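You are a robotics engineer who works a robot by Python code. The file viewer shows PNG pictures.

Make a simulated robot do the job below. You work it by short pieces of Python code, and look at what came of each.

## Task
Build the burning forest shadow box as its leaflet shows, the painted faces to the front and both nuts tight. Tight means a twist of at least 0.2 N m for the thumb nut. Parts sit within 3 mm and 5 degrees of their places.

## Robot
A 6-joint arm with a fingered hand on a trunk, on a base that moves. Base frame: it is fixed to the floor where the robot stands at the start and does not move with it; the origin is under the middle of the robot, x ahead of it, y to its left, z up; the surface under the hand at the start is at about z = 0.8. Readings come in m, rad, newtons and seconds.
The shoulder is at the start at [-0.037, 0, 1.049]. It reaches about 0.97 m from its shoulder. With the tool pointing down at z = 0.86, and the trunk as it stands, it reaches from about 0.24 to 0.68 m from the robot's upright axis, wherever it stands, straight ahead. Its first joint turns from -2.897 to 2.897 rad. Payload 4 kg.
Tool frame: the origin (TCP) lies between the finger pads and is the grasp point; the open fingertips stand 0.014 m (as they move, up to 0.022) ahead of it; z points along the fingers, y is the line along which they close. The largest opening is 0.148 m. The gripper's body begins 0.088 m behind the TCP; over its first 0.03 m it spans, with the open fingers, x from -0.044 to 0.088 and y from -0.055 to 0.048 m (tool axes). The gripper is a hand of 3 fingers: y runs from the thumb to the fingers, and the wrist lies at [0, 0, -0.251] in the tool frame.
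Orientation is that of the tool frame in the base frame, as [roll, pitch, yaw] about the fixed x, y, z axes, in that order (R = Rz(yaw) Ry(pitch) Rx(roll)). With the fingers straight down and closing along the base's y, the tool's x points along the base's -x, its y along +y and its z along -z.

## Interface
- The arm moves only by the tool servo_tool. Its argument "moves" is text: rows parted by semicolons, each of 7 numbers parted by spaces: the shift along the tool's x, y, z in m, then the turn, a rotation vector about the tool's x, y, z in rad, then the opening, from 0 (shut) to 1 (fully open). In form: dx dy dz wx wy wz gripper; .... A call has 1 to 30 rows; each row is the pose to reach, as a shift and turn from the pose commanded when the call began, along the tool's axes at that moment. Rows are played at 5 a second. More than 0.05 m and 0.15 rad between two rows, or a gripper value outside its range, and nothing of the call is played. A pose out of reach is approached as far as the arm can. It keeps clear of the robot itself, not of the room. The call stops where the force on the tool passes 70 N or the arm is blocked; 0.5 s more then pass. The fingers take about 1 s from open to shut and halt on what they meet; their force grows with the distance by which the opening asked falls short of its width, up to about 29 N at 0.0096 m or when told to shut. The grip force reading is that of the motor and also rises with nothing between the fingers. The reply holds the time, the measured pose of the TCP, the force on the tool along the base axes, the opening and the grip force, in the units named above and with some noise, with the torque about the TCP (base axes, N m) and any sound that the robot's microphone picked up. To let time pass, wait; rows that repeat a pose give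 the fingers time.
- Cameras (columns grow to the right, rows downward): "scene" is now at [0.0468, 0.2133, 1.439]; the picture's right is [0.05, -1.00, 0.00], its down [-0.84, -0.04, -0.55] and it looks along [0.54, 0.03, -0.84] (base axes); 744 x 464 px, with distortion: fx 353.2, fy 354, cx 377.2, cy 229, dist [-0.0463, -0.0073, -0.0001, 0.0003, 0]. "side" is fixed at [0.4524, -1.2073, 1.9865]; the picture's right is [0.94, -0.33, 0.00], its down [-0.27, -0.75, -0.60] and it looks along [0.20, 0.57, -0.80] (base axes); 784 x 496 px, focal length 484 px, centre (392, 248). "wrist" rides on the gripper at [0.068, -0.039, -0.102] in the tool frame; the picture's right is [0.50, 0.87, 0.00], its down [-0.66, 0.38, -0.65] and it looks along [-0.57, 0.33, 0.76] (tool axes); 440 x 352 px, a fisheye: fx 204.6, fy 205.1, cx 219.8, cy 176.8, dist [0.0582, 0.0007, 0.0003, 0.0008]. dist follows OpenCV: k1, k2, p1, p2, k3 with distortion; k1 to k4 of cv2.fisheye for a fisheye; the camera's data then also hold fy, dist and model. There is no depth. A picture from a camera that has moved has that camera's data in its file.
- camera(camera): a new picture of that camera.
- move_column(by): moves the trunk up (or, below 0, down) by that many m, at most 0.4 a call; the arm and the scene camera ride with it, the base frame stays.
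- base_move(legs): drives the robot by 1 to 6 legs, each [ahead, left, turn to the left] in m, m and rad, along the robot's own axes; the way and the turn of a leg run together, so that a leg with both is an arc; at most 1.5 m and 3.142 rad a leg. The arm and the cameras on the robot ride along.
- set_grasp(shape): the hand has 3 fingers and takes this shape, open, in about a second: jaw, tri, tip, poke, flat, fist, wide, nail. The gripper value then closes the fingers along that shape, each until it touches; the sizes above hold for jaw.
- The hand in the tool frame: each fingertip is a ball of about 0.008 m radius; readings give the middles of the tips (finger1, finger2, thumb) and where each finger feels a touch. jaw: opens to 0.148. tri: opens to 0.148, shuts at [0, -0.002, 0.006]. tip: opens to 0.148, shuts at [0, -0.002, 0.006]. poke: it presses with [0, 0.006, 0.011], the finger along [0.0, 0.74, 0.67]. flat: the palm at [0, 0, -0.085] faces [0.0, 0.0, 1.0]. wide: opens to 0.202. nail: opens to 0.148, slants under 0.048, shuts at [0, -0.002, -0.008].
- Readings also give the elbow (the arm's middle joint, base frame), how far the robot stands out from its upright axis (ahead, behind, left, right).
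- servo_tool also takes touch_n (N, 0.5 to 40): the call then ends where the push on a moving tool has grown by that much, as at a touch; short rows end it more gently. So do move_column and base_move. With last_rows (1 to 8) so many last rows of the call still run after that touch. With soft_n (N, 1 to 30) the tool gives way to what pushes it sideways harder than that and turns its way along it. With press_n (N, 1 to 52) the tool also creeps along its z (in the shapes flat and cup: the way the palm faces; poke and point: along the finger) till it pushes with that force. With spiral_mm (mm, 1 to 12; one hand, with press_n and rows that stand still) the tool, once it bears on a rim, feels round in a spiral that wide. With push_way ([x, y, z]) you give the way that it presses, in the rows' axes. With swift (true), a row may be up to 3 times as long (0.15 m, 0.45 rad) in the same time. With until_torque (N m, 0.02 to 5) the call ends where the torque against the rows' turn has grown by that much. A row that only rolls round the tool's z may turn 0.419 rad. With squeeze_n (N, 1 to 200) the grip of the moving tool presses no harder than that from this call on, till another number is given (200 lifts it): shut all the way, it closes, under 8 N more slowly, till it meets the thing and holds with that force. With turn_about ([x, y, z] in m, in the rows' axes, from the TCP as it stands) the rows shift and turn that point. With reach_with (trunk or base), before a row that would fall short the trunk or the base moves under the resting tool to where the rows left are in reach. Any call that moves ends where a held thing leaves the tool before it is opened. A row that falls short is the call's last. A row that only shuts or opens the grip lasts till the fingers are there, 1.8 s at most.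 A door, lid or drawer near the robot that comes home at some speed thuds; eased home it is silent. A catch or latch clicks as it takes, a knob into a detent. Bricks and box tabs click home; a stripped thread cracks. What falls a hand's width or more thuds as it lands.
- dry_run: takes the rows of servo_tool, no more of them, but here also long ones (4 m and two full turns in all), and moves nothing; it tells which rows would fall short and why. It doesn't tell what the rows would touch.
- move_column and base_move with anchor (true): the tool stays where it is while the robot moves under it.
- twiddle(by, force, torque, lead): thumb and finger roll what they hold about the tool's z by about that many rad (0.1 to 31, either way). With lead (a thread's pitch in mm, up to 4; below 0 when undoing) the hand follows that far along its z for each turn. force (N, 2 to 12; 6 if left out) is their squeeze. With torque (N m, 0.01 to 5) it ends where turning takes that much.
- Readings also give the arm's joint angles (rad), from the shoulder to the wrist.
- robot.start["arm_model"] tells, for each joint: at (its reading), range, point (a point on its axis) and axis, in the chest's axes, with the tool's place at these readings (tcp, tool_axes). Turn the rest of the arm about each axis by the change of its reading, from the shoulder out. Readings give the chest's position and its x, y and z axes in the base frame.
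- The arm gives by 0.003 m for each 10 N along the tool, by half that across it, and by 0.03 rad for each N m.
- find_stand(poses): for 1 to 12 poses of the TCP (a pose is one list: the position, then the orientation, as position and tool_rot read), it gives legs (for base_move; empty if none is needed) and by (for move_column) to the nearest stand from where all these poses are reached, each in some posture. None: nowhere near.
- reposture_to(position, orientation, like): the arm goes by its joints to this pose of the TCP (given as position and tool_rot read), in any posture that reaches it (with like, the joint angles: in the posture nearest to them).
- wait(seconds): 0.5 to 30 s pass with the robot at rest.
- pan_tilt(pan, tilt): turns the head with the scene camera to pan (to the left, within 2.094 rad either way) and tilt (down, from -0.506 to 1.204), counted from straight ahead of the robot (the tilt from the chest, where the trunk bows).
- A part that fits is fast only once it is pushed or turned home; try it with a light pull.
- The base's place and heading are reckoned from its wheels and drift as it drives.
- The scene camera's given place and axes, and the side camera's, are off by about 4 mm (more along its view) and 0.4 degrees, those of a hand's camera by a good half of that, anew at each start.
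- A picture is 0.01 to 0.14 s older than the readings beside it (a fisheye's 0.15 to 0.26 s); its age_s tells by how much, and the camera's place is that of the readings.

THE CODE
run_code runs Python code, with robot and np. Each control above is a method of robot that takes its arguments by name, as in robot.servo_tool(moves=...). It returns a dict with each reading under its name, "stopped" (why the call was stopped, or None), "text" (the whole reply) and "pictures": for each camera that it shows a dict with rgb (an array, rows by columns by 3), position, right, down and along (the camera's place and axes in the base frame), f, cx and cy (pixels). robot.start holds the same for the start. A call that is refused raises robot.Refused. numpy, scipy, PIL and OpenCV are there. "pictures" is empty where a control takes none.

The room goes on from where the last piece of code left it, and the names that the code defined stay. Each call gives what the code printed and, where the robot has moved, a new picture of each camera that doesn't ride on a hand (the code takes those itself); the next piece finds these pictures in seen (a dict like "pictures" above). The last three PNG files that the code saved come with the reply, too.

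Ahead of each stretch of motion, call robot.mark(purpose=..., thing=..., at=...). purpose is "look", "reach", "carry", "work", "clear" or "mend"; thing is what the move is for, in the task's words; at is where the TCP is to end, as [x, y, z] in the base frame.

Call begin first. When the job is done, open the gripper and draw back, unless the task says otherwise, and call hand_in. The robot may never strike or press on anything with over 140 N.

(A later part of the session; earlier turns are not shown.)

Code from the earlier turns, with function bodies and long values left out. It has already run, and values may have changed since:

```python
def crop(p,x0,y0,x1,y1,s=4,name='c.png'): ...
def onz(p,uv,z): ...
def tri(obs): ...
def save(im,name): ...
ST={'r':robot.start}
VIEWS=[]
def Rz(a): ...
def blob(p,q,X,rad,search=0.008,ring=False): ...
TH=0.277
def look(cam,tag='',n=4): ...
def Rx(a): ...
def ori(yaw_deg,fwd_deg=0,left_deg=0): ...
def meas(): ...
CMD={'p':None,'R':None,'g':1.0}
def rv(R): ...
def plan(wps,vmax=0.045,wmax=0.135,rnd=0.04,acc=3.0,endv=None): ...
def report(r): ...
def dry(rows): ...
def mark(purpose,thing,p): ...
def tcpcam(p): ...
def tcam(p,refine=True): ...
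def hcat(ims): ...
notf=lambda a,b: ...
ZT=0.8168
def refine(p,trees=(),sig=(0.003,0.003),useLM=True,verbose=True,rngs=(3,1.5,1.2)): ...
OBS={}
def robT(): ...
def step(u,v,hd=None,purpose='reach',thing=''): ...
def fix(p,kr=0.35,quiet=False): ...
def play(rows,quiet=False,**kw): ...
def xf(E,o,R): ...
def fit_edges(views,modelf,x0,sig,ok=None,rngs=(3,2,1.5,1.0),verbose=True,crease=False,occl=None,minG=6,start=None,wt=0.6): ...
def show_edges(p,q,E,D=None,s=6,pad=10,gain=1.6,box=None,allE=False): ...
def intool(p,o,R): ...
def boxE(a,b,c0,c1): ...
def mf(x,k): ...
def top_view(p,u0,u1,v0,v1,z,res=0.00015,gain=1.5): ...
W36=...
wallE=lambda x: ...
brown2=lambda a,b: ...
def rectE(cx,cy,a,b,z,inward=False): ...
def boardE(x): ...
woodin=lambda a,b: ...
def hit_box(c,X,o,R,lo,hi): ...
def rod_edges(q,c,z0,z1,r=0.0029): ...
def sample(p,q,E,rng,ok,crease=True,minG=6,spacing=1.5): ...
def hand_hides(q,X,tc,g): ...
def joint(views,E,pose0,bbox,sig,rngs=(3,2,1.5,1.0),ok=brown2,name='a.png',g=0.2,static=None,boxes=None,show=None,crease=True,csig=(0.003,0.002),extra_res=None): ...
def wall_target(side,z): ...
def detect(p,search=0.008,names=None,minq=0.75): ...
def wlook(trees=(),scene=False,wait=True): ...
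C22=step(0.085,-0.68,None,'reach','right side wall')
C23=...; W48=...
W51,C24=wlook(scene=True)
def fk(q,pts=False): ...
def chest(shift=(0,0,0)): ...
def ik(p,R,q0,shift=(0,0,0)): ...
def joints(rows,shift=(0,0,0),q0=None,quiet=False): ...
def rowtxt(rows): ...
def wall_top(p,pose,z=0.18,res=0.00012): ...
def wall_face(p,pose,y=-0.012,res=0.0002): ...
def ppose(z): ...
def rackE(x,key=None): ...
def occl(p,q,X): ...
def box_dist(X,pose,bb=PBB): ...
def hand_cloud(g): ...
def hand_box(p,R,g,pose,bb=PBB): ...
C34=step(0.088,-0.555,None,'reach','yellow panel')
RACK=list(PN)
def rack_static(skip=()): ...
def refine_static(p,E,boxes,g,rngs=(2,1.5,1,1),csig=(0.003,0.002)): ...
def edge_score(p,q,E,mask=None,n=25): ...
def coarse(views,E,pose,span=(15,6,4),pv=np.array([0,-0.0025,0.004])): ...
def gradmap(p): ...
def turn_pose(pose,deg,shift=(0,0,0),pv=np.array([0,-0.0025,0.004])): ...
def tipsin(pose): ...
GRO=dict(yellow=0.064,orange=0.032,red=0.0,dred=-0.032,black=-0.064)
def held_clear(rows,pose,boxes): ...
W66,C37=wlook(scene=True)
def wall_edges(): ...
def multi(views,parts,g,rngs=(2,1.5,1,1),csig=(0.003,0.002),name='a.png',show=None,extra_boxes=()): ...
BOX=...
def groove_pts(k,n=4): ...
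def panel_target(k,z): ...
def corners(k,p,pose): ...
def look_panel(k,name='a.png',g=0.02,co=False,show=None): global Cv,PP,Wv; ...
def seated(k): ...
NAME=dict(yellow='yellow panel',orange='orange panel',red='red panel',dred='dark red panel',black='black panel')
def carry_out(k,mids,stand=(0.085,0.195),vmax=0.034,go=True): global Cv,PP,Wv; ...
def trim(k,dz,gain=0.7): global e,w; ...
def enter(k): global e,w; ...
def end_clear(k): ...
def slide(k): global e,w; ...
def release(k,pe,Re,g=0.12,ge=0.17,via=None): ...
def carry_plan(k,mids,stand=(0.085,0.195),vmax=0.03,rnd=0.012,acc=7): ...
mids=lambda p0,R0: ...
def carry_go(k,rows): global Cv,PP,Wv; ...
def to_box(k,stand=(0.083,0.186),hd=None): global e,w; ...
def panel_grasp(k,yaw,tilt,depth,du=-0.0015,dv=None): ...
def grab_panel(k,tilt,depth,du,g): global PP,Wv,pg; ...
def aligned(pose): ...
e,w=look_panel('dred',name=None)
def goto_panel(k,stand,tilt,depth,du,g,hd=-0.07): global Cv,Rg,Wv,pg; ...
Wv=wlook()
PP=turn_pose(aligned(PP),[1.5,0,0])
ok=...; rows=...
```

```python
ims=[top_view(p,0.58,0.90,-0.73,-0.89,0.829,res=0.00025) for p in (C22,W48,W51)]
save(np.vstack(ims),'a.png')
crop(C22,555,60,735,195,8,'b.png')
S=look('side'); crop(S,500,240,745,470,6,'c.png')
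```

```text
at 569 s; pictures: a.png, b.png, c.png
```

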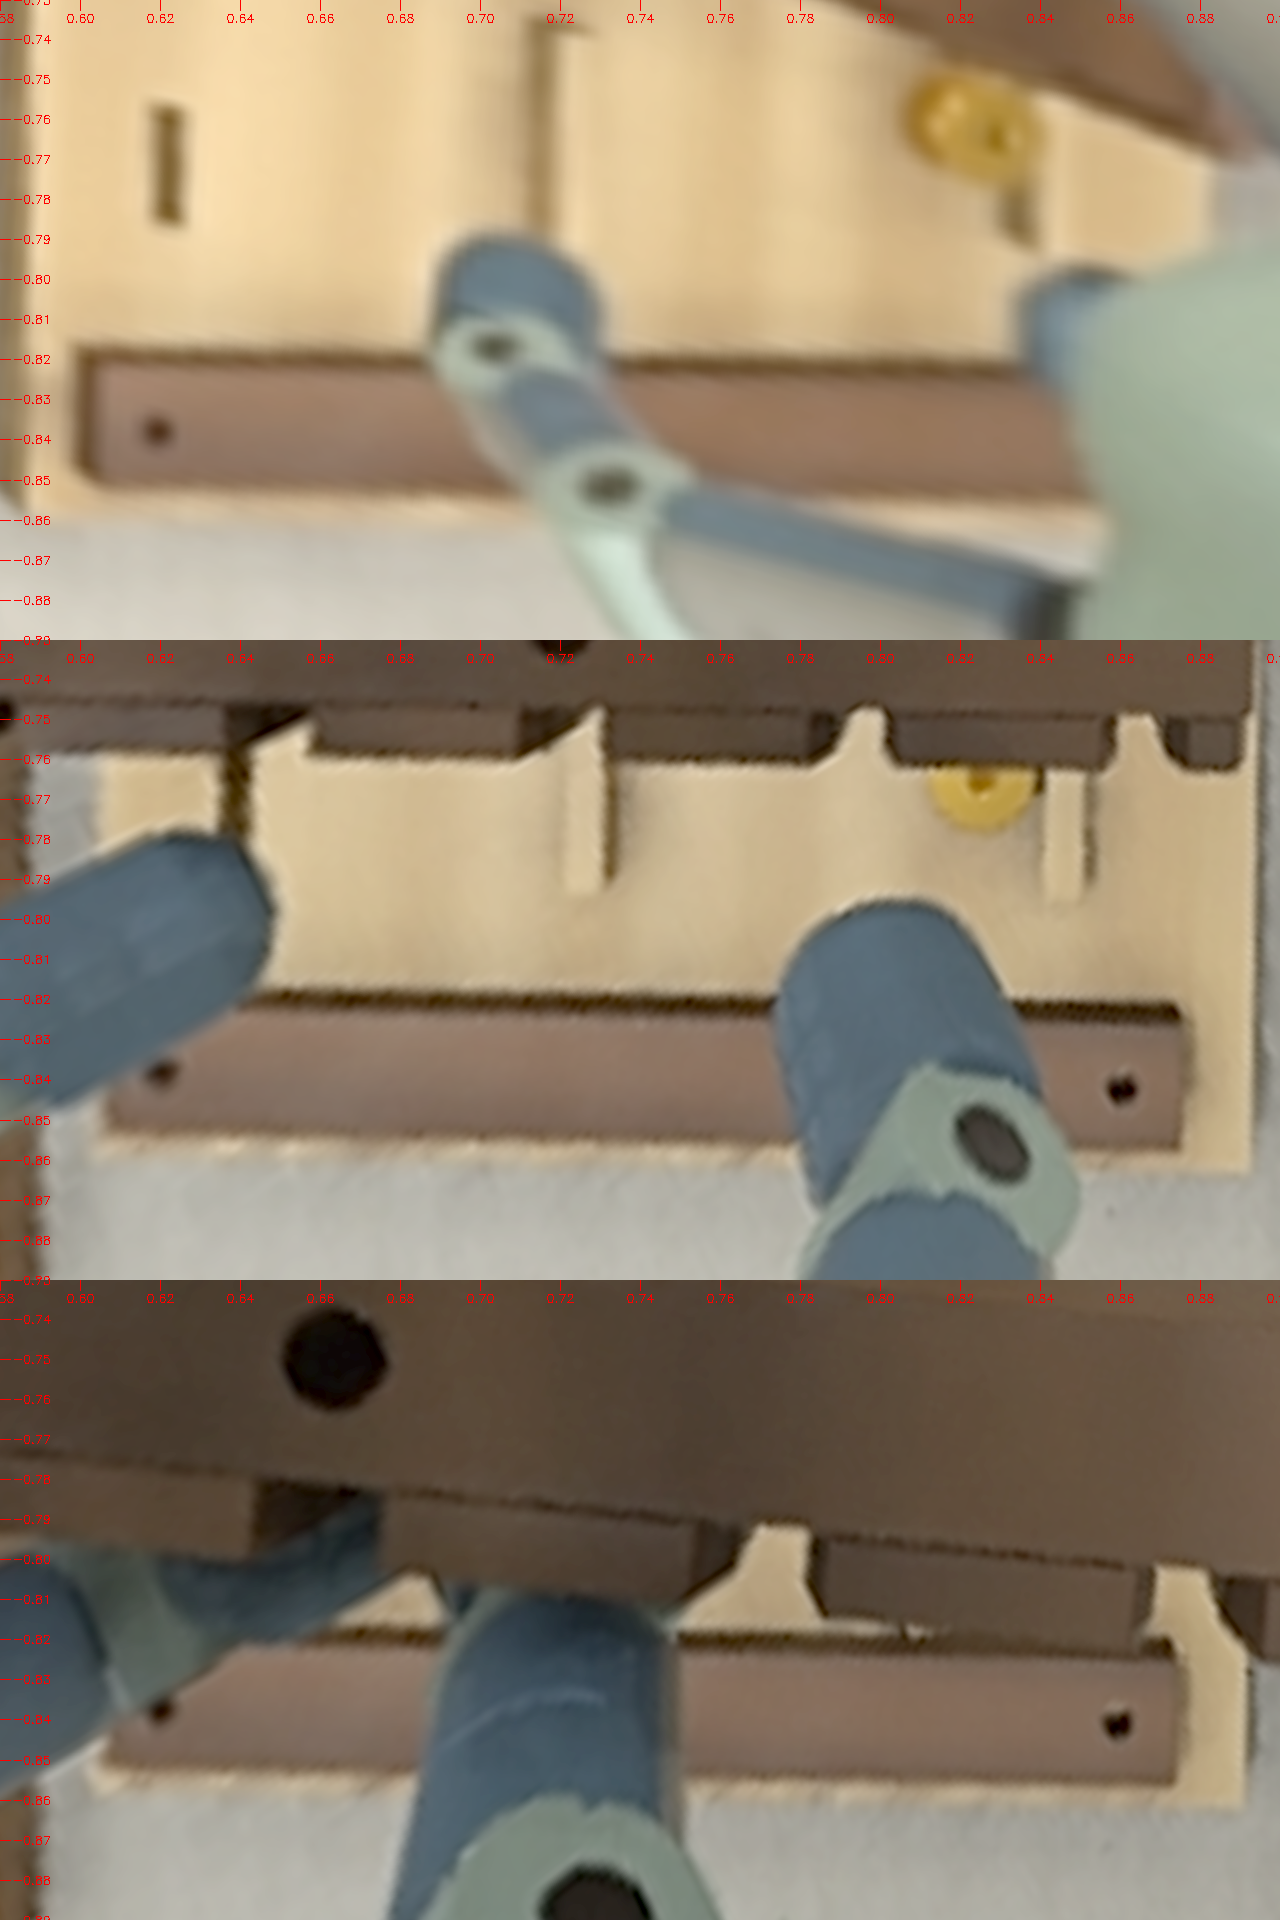

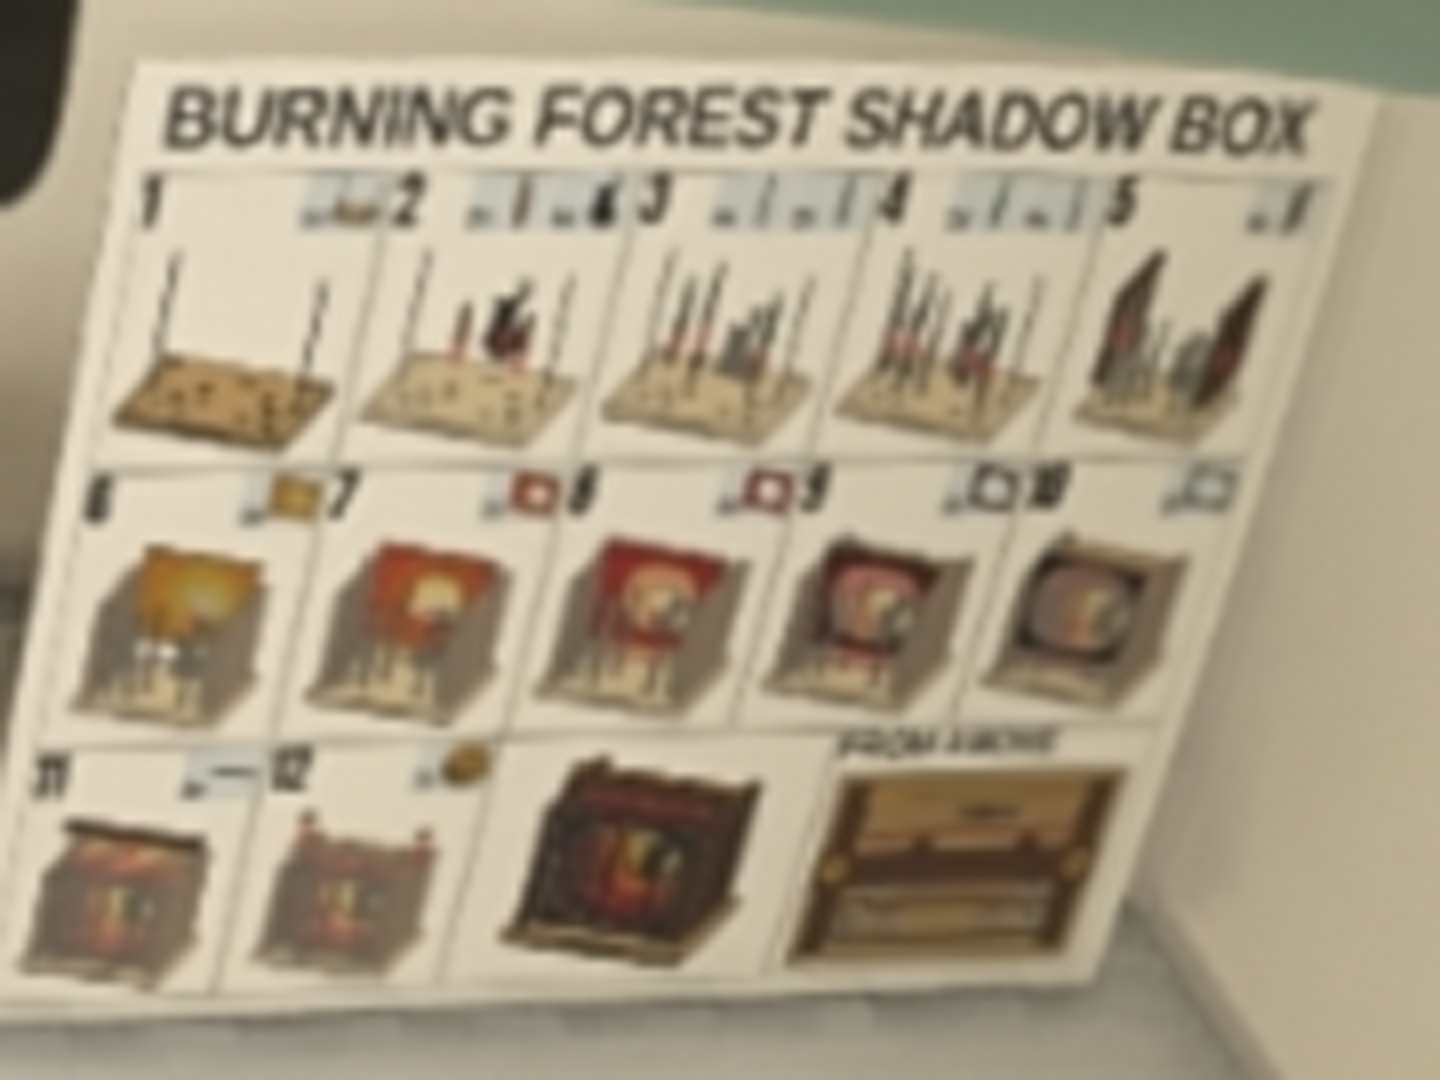

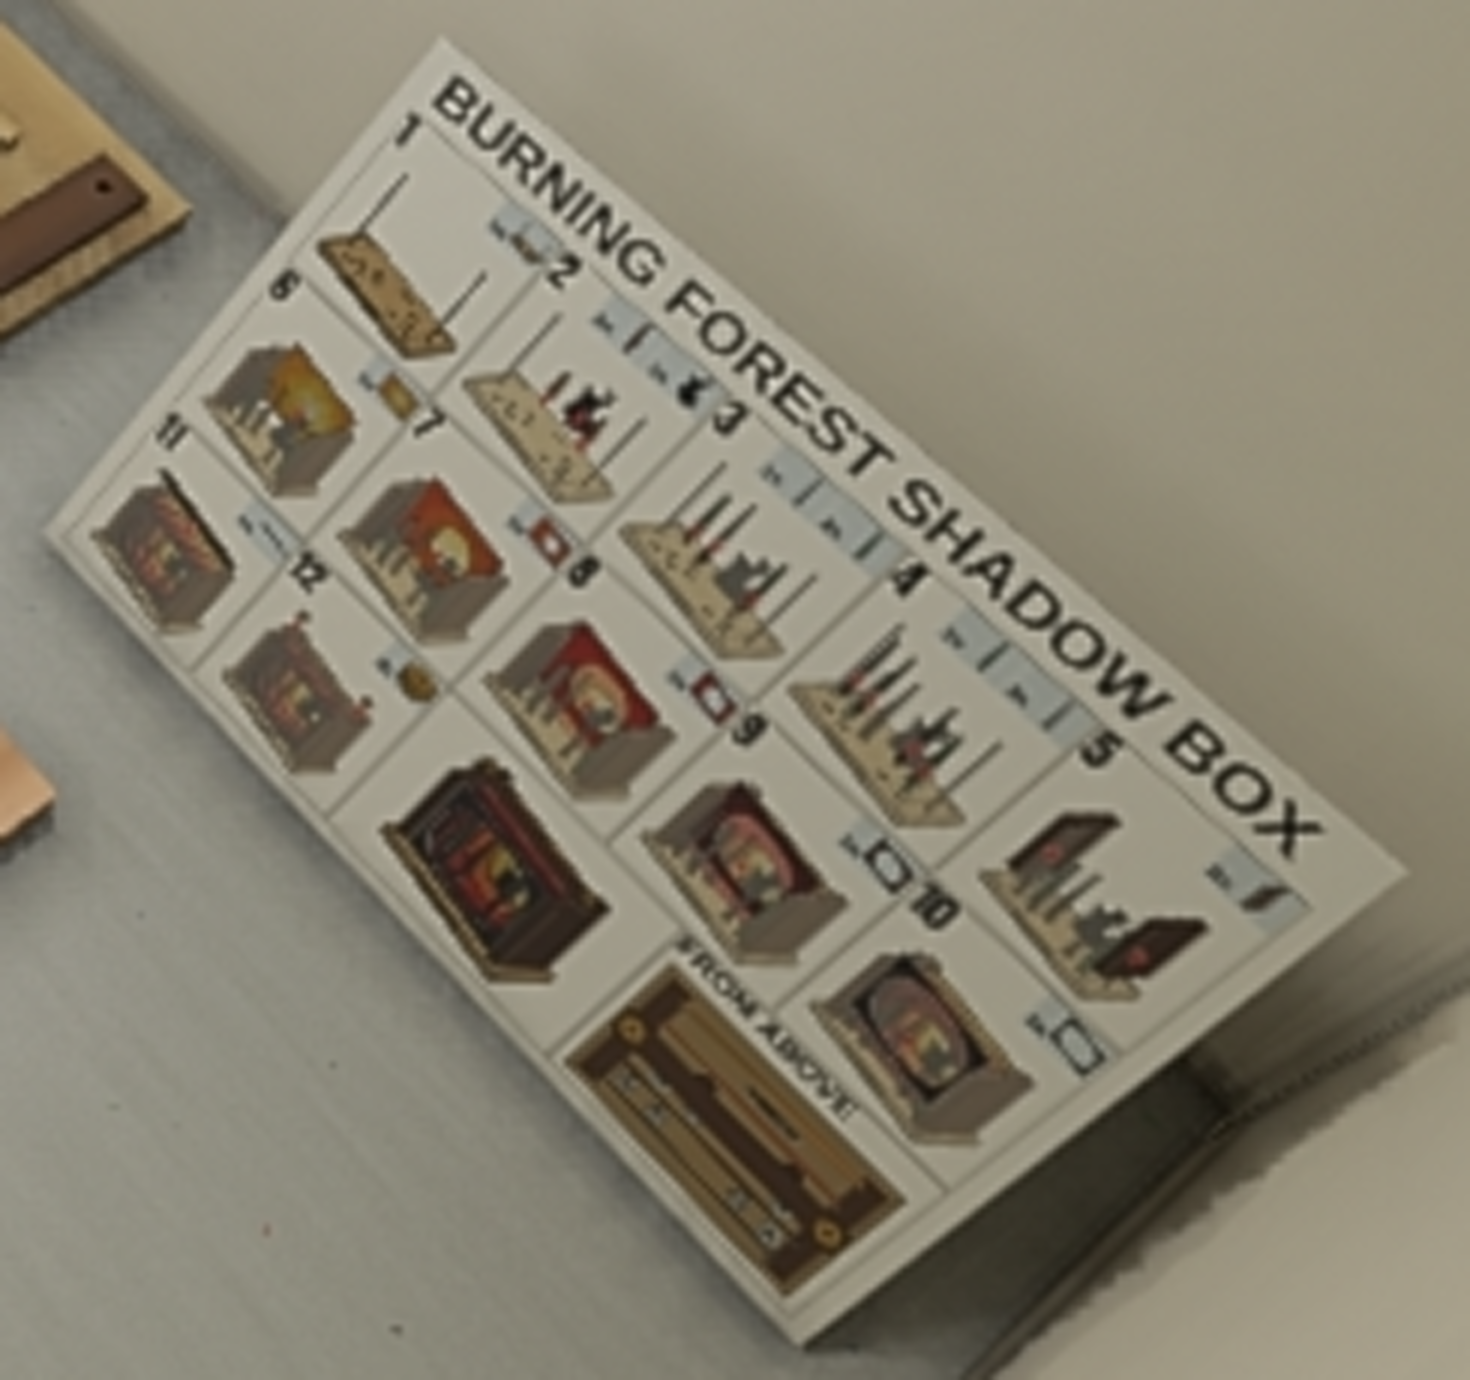

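```python
def barE(x,key=None): return xf(boxE(x[0],x[1],0,x[2]),np.array([x[3],x[4],ZT]),Rz(x[5]))
def occ2(p,q,X):
    h=np.zeros(len(X),bool)
    if p['cam']=='wrist': h|=hand_hides(q,X,tcpcam(p),0.47)
    return h
cands=[v for v in VIEWS if v['cam']=='scene' and v['stand'] in (8,10,14,16,18) and len(v.get('obs',{}))>5] if not isinstance(VIEWS,dict) else [v for v in VIEWS.values() if v['cam']=='scene' and v['stand'] in (8,10,14,16,18) and len(v.get('obs',{}))>5]
print([(v['tag'],v['stand']) for v in cands])
vs=[(p,tcam(p),0) for p in [W48,W36,C23,C24,C34,C37]+cands[-4:]]
x,D=fit_edges(vs,barE,[0.135,0.015,0.010,0.740,-0.8395,-0.015],[0.002,0.002,0.003,0.003,0.003,0.01],ok=notf,crease=True,occl=occ2)
print(x); BARX=x
save(hcat([show_edges(*vs[i][:2],barE(x),D[i],s=7) for i in (0,2,4)]),'a.png')
q=tcam(C23)
q=tcam(C22); print([onz(q,np.array(uv,float),0.80).round(3) for uv in ((552,187),(693,184),(529,139))], onz(q,np.array((572.,68)),1.0).round(3))
print(robot.start.keys())
```

```text
[('S110', 8), ('S112', 8), ('S116', 8), ('S136', 10), ('S138', 10), ('S142', 10), ('S144', 10), ('S172', 14), ('S173', 14), ('S175', 14), ('S178', 14), ('S189', 16), ('S190', 16), ('S193', 16), ('S196', 16), ('S213', 18), ('S215', 18), ('S220', 18)]
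fit n [202, 165, 189, 188, 194, 192, 173, 194, 36, 184] med px 0.14 sd [0.2 0.1 0.1 0.2 0.1 0.6]
[ 0.1403  0.0195  0.0003  0.7464 -0.8446 -0.0157]
[array([ 0.724, -0.967,  0.8  ]), array([ 0.715, -1.385,  0.8  ]), array([ 0.91 , -0.958,  0.8  ])] [ 0.962 -1.022  1.   ]
dict_keys(['stopped', 'text', 'clock', 'position', 'tool_rot', 'wrist_force', 'wrist_torque', 'opening', 'grip_force', 'shape', 'fingertips', 'joint angles', 'elbow', 'trunk travel left (down, up)', 'robot x, y, heading', 'stands out', 'chest position', 'chest axes', 'head pan, tilt', 'pictures', 'arm_model'])
at 569 s; pictures: a.png
```

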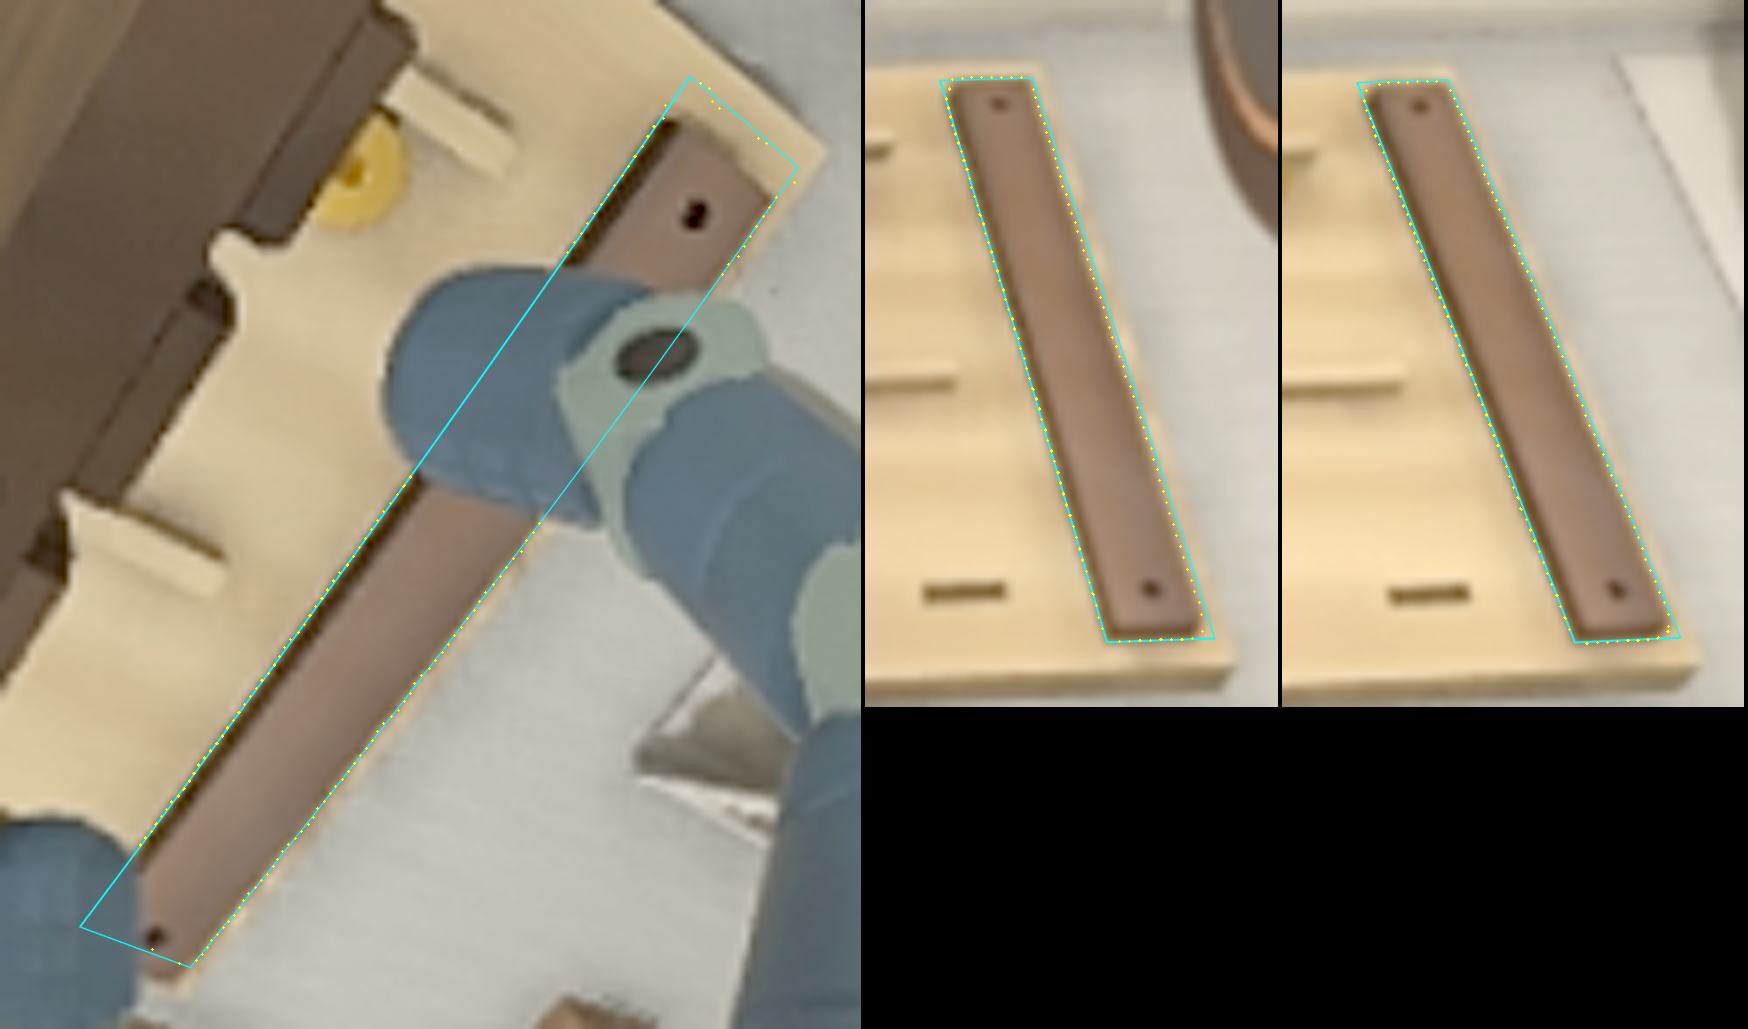

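```python
for X0 in ([0.6195,-0.8382,0.828],[0.8595,-0.842,0.828]):
    obs=[]
    for p in [W48,W36,W51,C23,C24,C34,C37]+cands[-4:]:
        q=tcam(p); b=blob(p,q,np.array(X0),0.0035,0.004)
        if b is not None and b[1]>0.75: obs.append((q,b[0]))
    X,res=tri(obs); print(len(obs),X,np.abs(res).max())
x,D=fit_edges(vs,barE,[0.135,0.015,0.010,0.740,-0.8405,-0.015],[0.002,0.002,0.003,0.003,0.003,0.01],ok=notf,crease=False,occl=occ2,rngs=(2,1.5,1))
print(x); BARX=x
save(hcat([show_edges(*vs[i][:2],barE(x),D[i],s=7) for i in (0,2,4)]),'a.png')
```

```text
10 [ 0.6199 -0.8384  0.8287] 0.32
10 [ 0.8599 -0.8419  0.8291] 0.49
fit n [137, 115, 121, 121, 124, 124, 130, 130, 24, 129] med px 0.10 sd [0.2 0.1 0.3 0.2 0.1 0.7]
[ 0.1349  0.0157  0.0111  0.7409 -0.8409 -0.0157]
at 569 s; pictures: a.png
```

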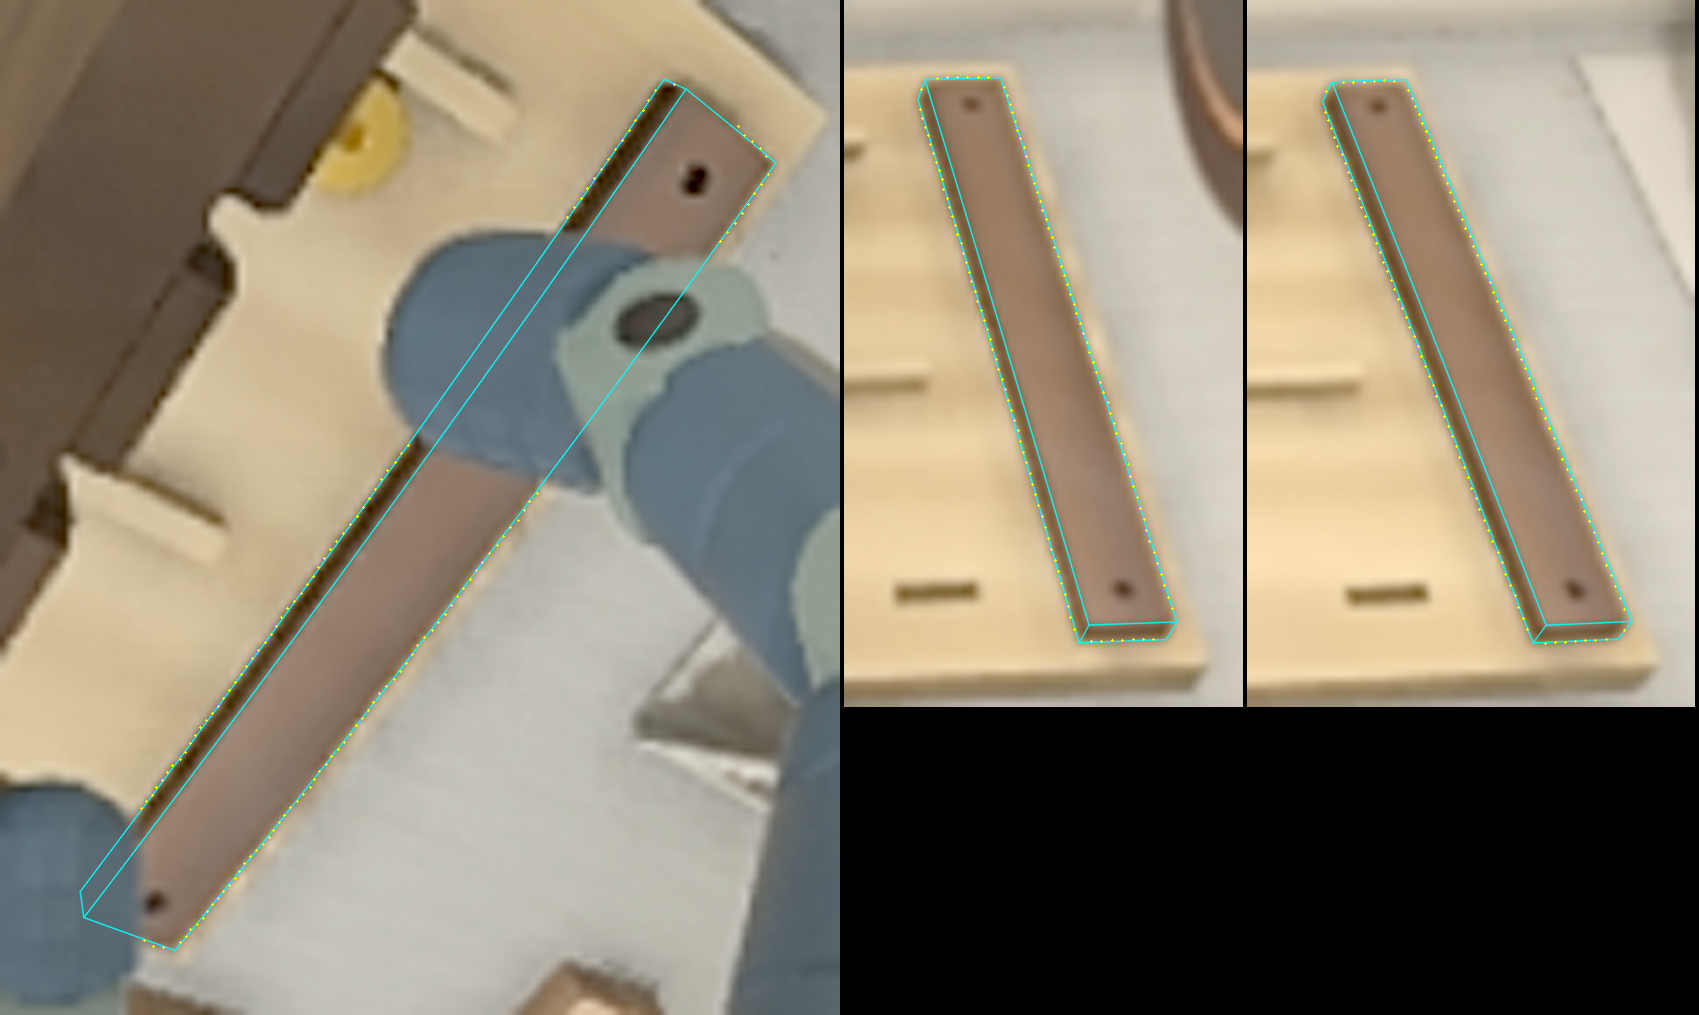

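```python
BAR=(np.array([0.7399,-0.8402,ZT]),Rz(-0.015)); BE=boxE(0.135,0.015,0,0.012); BBB=([-0.135,-0.015,0],[0.135,0.015,0.012])
m0=meas()[0].copy(); mark('work',NAME['black'],CMD['p']-[0,0,0.001])
r=play([(CMD['p']+[0.0009,0,-0.0012],CMD['R'],0)]); print('descent',((meas()[0]-m0)*1000).round(1))
Wv=wlook(wait=False)
loc,wor=multi([Wv],BOX,0.02,name=None)
rp=robT()[0]
release('black',np.array([rp[0]+0.48,rp[1]-0.13,1.10]),ori(-140,0),ge=0.5,via=[(tcpcam(Wv)[0]+[0.015,-0.02,0.095],ori(-95,0),0.5)])
c=look('scene'); detect(c,0.005); refine(c,verbose=False)
B2={k:(dict(v,sig=np.array([0.0005,0.0001,0.0015,0.003,0.0005,0.003])) if k in GRO else v) for k,v in BOX.items()}
loc,wor=multi([c],B2,0.17,show=[((290,170,480,320),6)])
```

```text
t569.7 meas [0.4023 0.3724 0.9936] d-cmd(mm) [-2.8 -1.5  4.6] rot(mrad) [ 4.  3. -4.] F [ 1.2 -0.   3.9] M [ 0.02 -0.02  0.  ] open 0.0024 gf 15.9 
    touch: [-, -, [-0.0014, -0.0054, 0.0062]]
    joints allow a turn about the tool's z of: [2.269, -3.491]
descent [-0.2 -0.9 -1.6]
multi w:board 103 0.09 w:wL 219 0.10 w:wR 107 0.13 w:rods 17 0.12 w:yellow 133 0.09 w:orange 178 0.11 w:red 188 0.09 w:dred 179 0.10
    wL [ 0.1 -0.6  0. ] [ 0.01  0.01 -0.01]
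    wR [-0.   0.4  0.1] [-0.   -0.   -0.02]
    yellow [-0.4 -0.  -0.2] [-0.01 -0.    0.06]
    orange [-0.3 -0.  -0.1] [-0.01 -0.    0.04]
    red [-0.2 -0.  -0. ] [ 0.   -0.   -0.04]
    dred [-0.  -0.   0.1] [ 0. -0.  0.]
clear: {'kM': ('24', 'f1', '1/14'), 'kL2': ('16', 'f1', '1/14'), 'kR': ('18', 'f2', '1/14'), 'in_dred': ('6', 'f1', '1/14'), 'in_black': ('-1', 'f2', '1/14')}
joints end [0.21 0.32 0.   1.64 0.02 1.09 0.59] margins [2.28 1.6  0.48 2.73 0.92 2.39] err 0.0000 max step 0.11
t573.0 meas [0.5194 0.0415 1.1001] d-cmd(mm) [-0.7 -2.   0.1] rot(mrad) [ 5.  3. -0.] F [ 0.4  0.5 -0.1] M [ 0.03  0.01 -0.01] open 0.0746 gf 0.0 
    joints allow a turn about the tool's z of: [2.269, -3.491]
multi s:board 100 0.19 s:wL 130 0.15 s:wR 143 0.18 s:rods 15 0.56 s:yellow 70 0.11 s:orange 141 0.34 s:red 145 0.29 s:dred 146 0.21 s:black 153 0.22
    wL [ 0.2 -0.8  0. ] [ 0.   -0.    0.01]
    wR [ 0.   0.1 -0. ] [ 0.   -0.   -0.01]
    yellow [-0.7 -0.  -0.2] [-0.01 -0.    0.06]
    orange [0.1 0.  0. ] [-0.    0.    0.02]
    red [0. 0. 0.] [-0. -0.  0.]
    dred [0.1 0.  0. ] [-0.    0.    0.01]
    black [0.3 0.  0.1] [-0.    0.    0.03]
multi s:board 100 0.18 s:wL 128 0.14 s:wR 142 0.18 s:rods 15 0.42 s:yellow 70 0.12 s:orange 142 0.33 s:red 145 0.30 s:dred 146 0.21 s:black 153 0.22
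    wL [ 0.2 -0.9  0. ] [ 0.   -0.    0.03]
    wR [ 0.  0. -0.] [ 0.   -0.    0.01]
    yellow [-0.2 -0.  -1.1] [-0.04 -0.    0.05]
    orange [0.  0.  0.2] [-0.02 -0.    0.02]
    red [-0.  -0.   0.1] [-0. -0.  0.]
    dred [-0.  -0.   0.1] [-0.01 -0.    0.01]
    black [0.1 0.  0.4] [-0.01  0.    0.02]
at 573 s; pictures: scene, side, b.png, a.png
```

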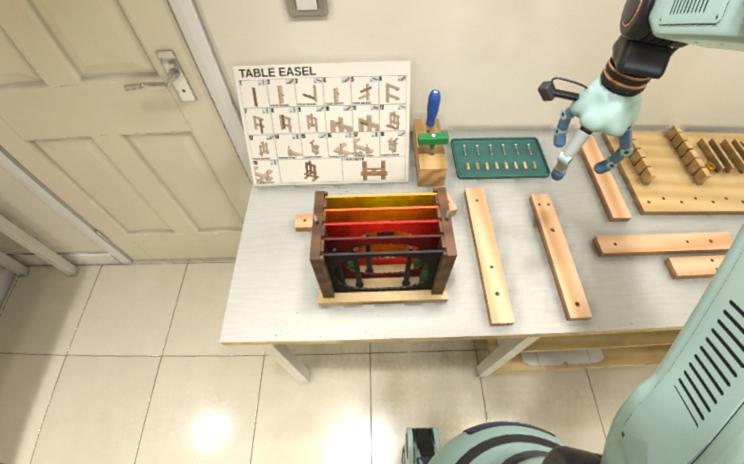

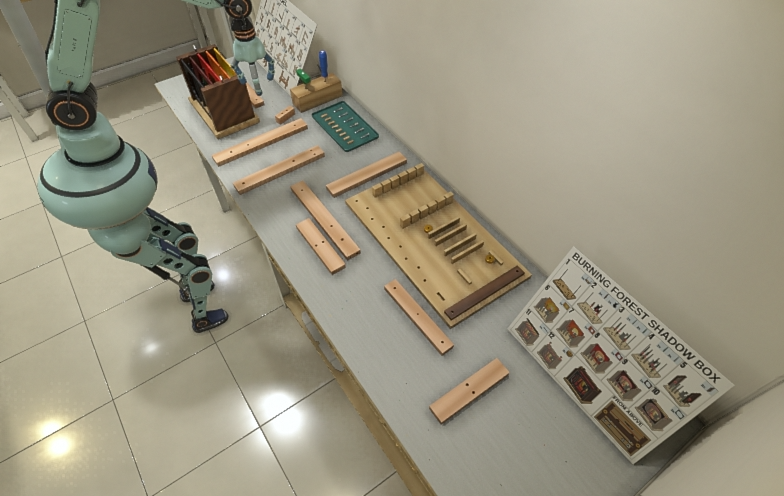

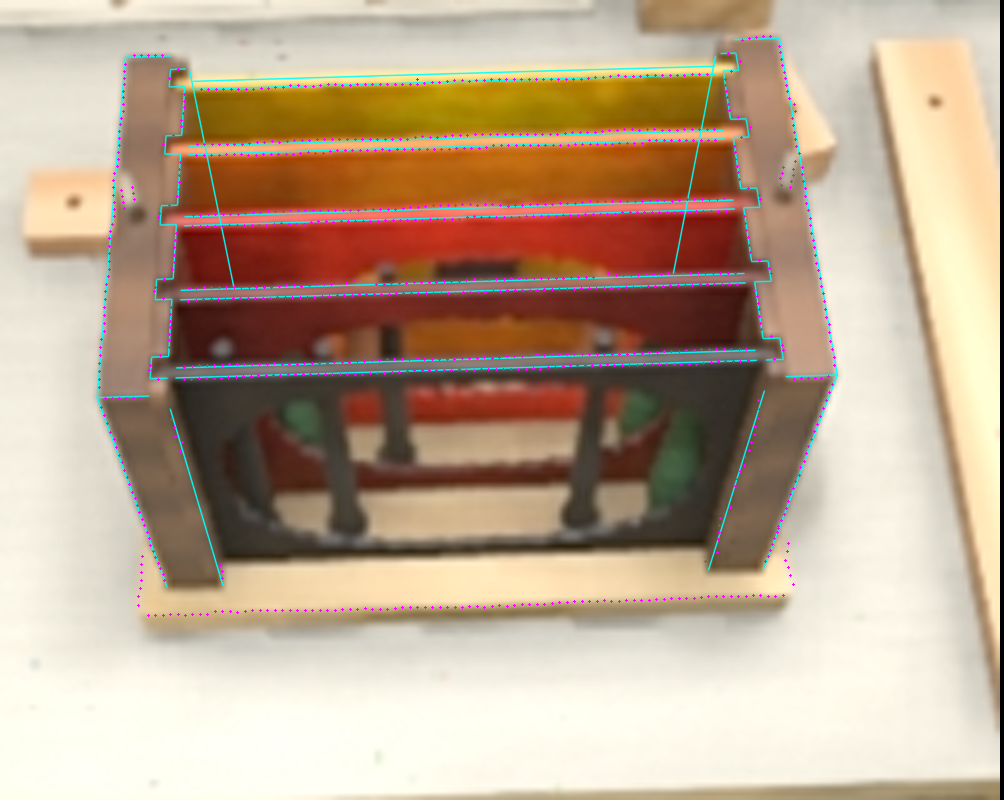

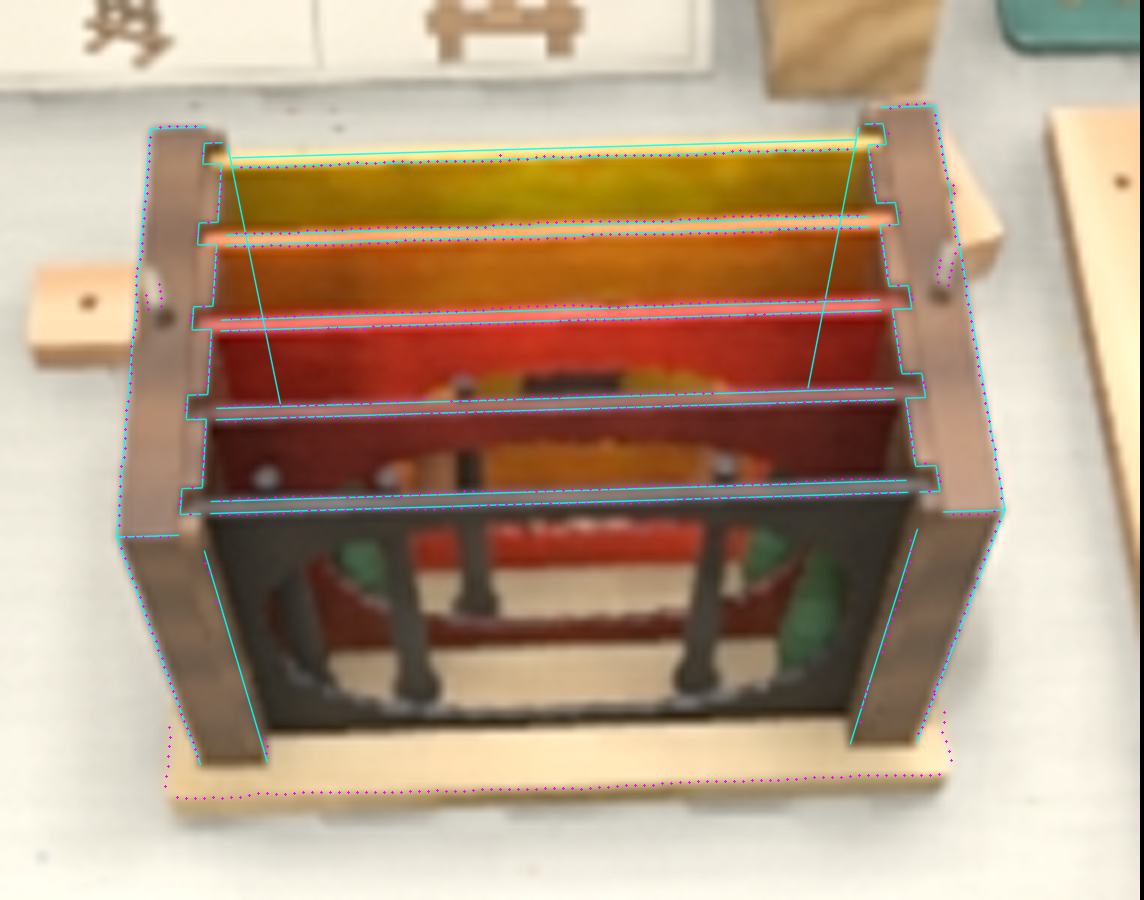

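```python
NAME['bar']='top bar'
step(0.086,-0.69,TH-0.06,'reach','top bar')
Rg=BAR[1]@Rx(np.radians(0.7))@ori(-180,0); pg=BAR[0]+BAR[1]@[0,-0.0088,0.014]; pre=pg+[0,0,0.03]
CMD['p']=meas()[0]+[0.001,0.002,0]
rows=plan([(pre+[-0.015,0,0.06],Rg,0.45),(pre,Rg,0.45)],vmax=0.045,wmax=0.145,rnd=0.04,acc=3)
ok,Qs=joints(rows+[(pg,Rg,0.45)]); print('elbow',Qs[:,3].min().round(2)); t=dry(rows); print(t); print(Rg[:,2])
if ok and 'short' not in t:
    mark('reach','top bar',pg); r=play(rows)
    Wv,Cv=wlook(scene=True); print(list(Wv['obs']))
    loc,wor=multi([Wv,Cv],{'bar':dict(E=BE,pose=BAR,sig=np.array([0.0004,0.0004,0.0002,0.001,0.0005,0.002]))},0.45,rngs=(2,1.5,1,1),show=[((0,0,440,300),3),((480,100,640,250),4)])
    a,Rt=tcpcam(Wv); print('cam-cmd',((a-CMD['p'])*1000).round(1),(rv(Rt@CMD['R'].T)*1000).round(1))
```

```text
drive [ 0.101 -0.859] 0.008 stopped None [0.1983, -0.6425, 0.098] clock 580.9
stand 20 [-0.0014 -0.027   0.1245] n 26 med 0.24 max 0.46 robot uv [ 0.0897 -0.6906] hd -0.0545
t581.4 meas [ 0.5678 -0.8175  1.0998] d-cmd(mm) [-3.5 -3.4 -0.2] rot(mrad) [1. 2. 6.] F [-0.1 -0.2 -0.1] M [ 0.02  0.02 -0.03] open 0.0746 gf 0.1 
    mean force: [0.12, 0.2, -0.05]
joints end [0.19 1.16 0.   0.85 0.04 1.03 1.33] margins [2.65 0.9  0.82 2.83 0.93 1.67] err 0.0000 max step 0.14
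elbow 0.85
every row is in reach
[ 0.0002  0.0122 -0.9999]
t583.8 meas [ 0.7375 -0.8479  0.8623] d-cmd(mm) [-2.2  1.1  1.5] rot(mrad) [2. 1. 5.] F [-1.3  0.3 -0.7] M [-0.03 -0.   -0.02] open 0.0661 gf 0.1 
    joints allow a turn about the tool's z of: [1.571, -4.189]
['H1', 'H3', 'tg3', 'tk4']
multi w:bar 287 0.25 s:bar 139 0.20
    bar [0.2 0.2 0. ] [-0.   -0.   -0.08]
cam-cmd [ 1.8  2.8 -0.4] [1.8 0.8 2.1]
at 584 s; pictures: scene, side, a.png
```

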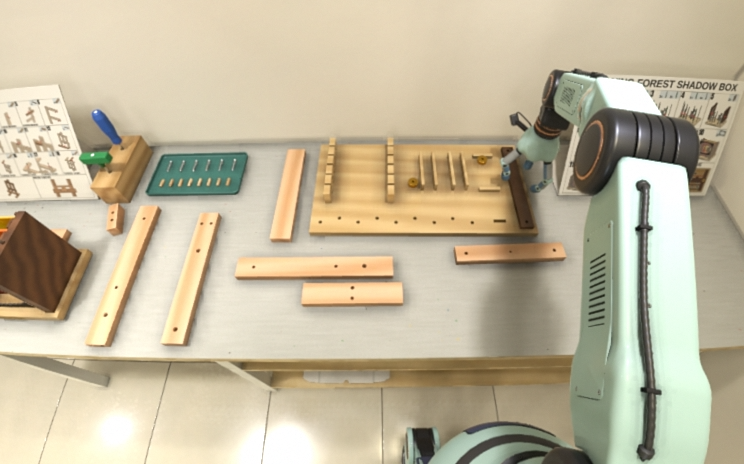

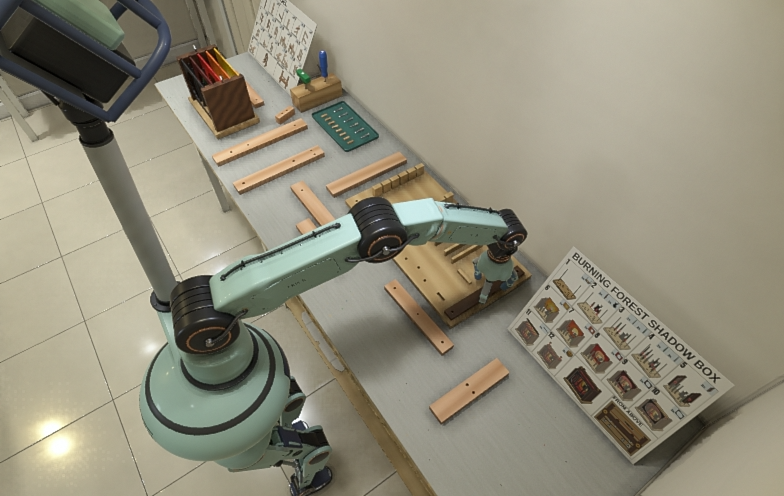

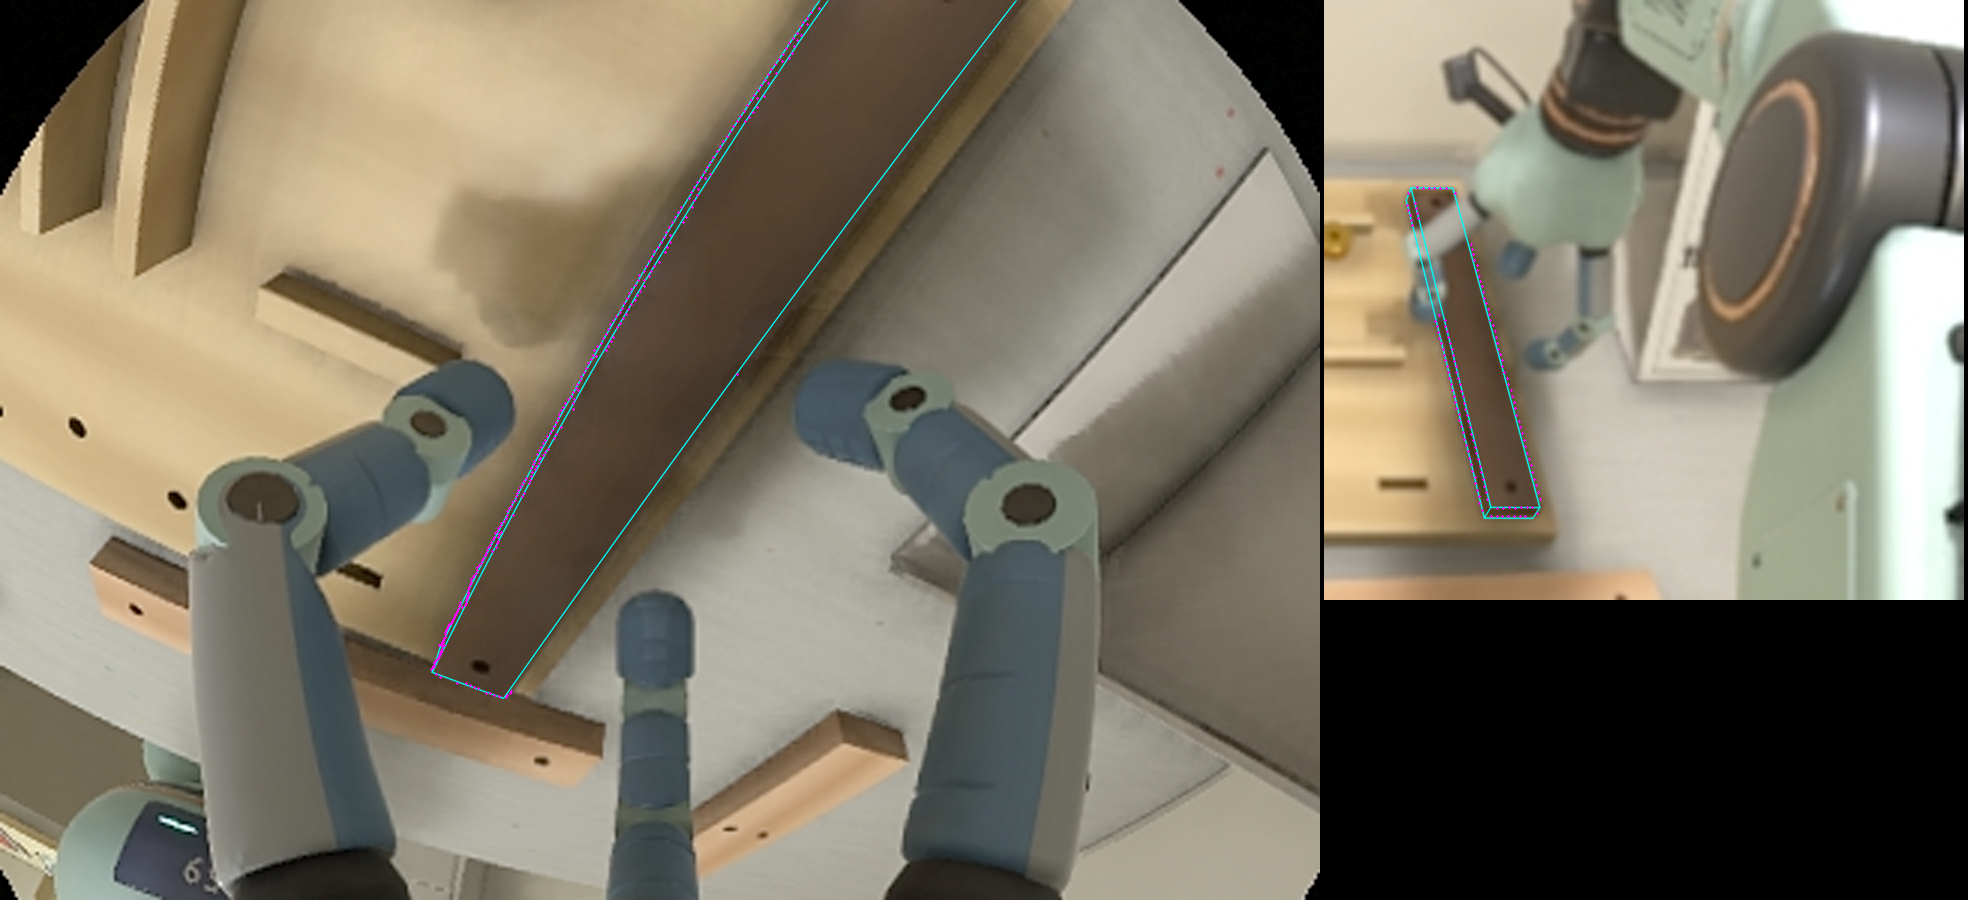

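```python
fix(Wv,kr=0.3); Rc=CMD['eR'].T@Rg
rows=[(pg+[0,0,z],Rc,0.45) for z in (0.024,0.019,0.014,0.009,0.005,0.003,0.001,-0.001,-0.0025)]
r=play(rows,touch_n=2.5)
Wv=wlook(); report(ST['r'])
loc,wor=multi([Wv],{'bar':dict(E=BE,pose=BAR)},0.45,rngs=(2,1.5,1,1),show=[((0,0,440,300),3)])
def tipsbar(pose): print('tips in bar frame',(((np.array(ST['r']['fingertips'])-pose[0])@pose[1])*1000).round(1).tolist())
tipsbar(intool(Wv,*BAR)); a,Rt=tcpcam(Wv); print('cam-cmd',((a-CMD['p'])*1000).round(1),a)
```

```text
cam-cmd [ 1.8  2.8 -0.4] [1.8 0.8 2.1] tcp [ 0.7416 -0.8462  0.8604]
t586.6 meas [ 0.7358 -0.8526  0.8338] d-cmd(mm) [-4.  -3.6  5.5] rot(mrad) [4. 1. 6.] F [ 0.5 -0.5  1. ] M [ 0.02  0.03 -0.05] open 0.0657 gf 0.1 | STOP: stopped in row 9: the force on the tool changed by as much as was asked; the commanded pose now lies on the row's line, as far along as the tool got
    touch: [-, [-0.0375, 0.0179, 0.0144], -]
    joints allow a turn about the tool's z of: [1.571, -4.189]
t587.1 meas [ 0.7358 -0.8526  0.8338] d-cmd(mm) [-4.  -3.6  1.9] rot(mrad) [4. 1. 6.] F [-0.2 -0.9  2.6] M [-0.03 -0.    0.05] open 0.0657 gf 0.1 
    mean force: [0.15, -0.32, 1.62]
    touch: [[0.0388, 0.0168, 0.0156], [-0.0376, 0.017, 0.0149], -]
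multi w:bar 323 0.53
tips in bar frame [[36.0, -30.4, 8.8], [-34.9, -31.8, 8.7], [-0.2, 31.0, 10.1]]
cam-cmd [ 0.1 -2.5 -0.1] [ 0.7398 -0.8515  0.8318]
at 587 s; pictures: scene, side, a.png
```

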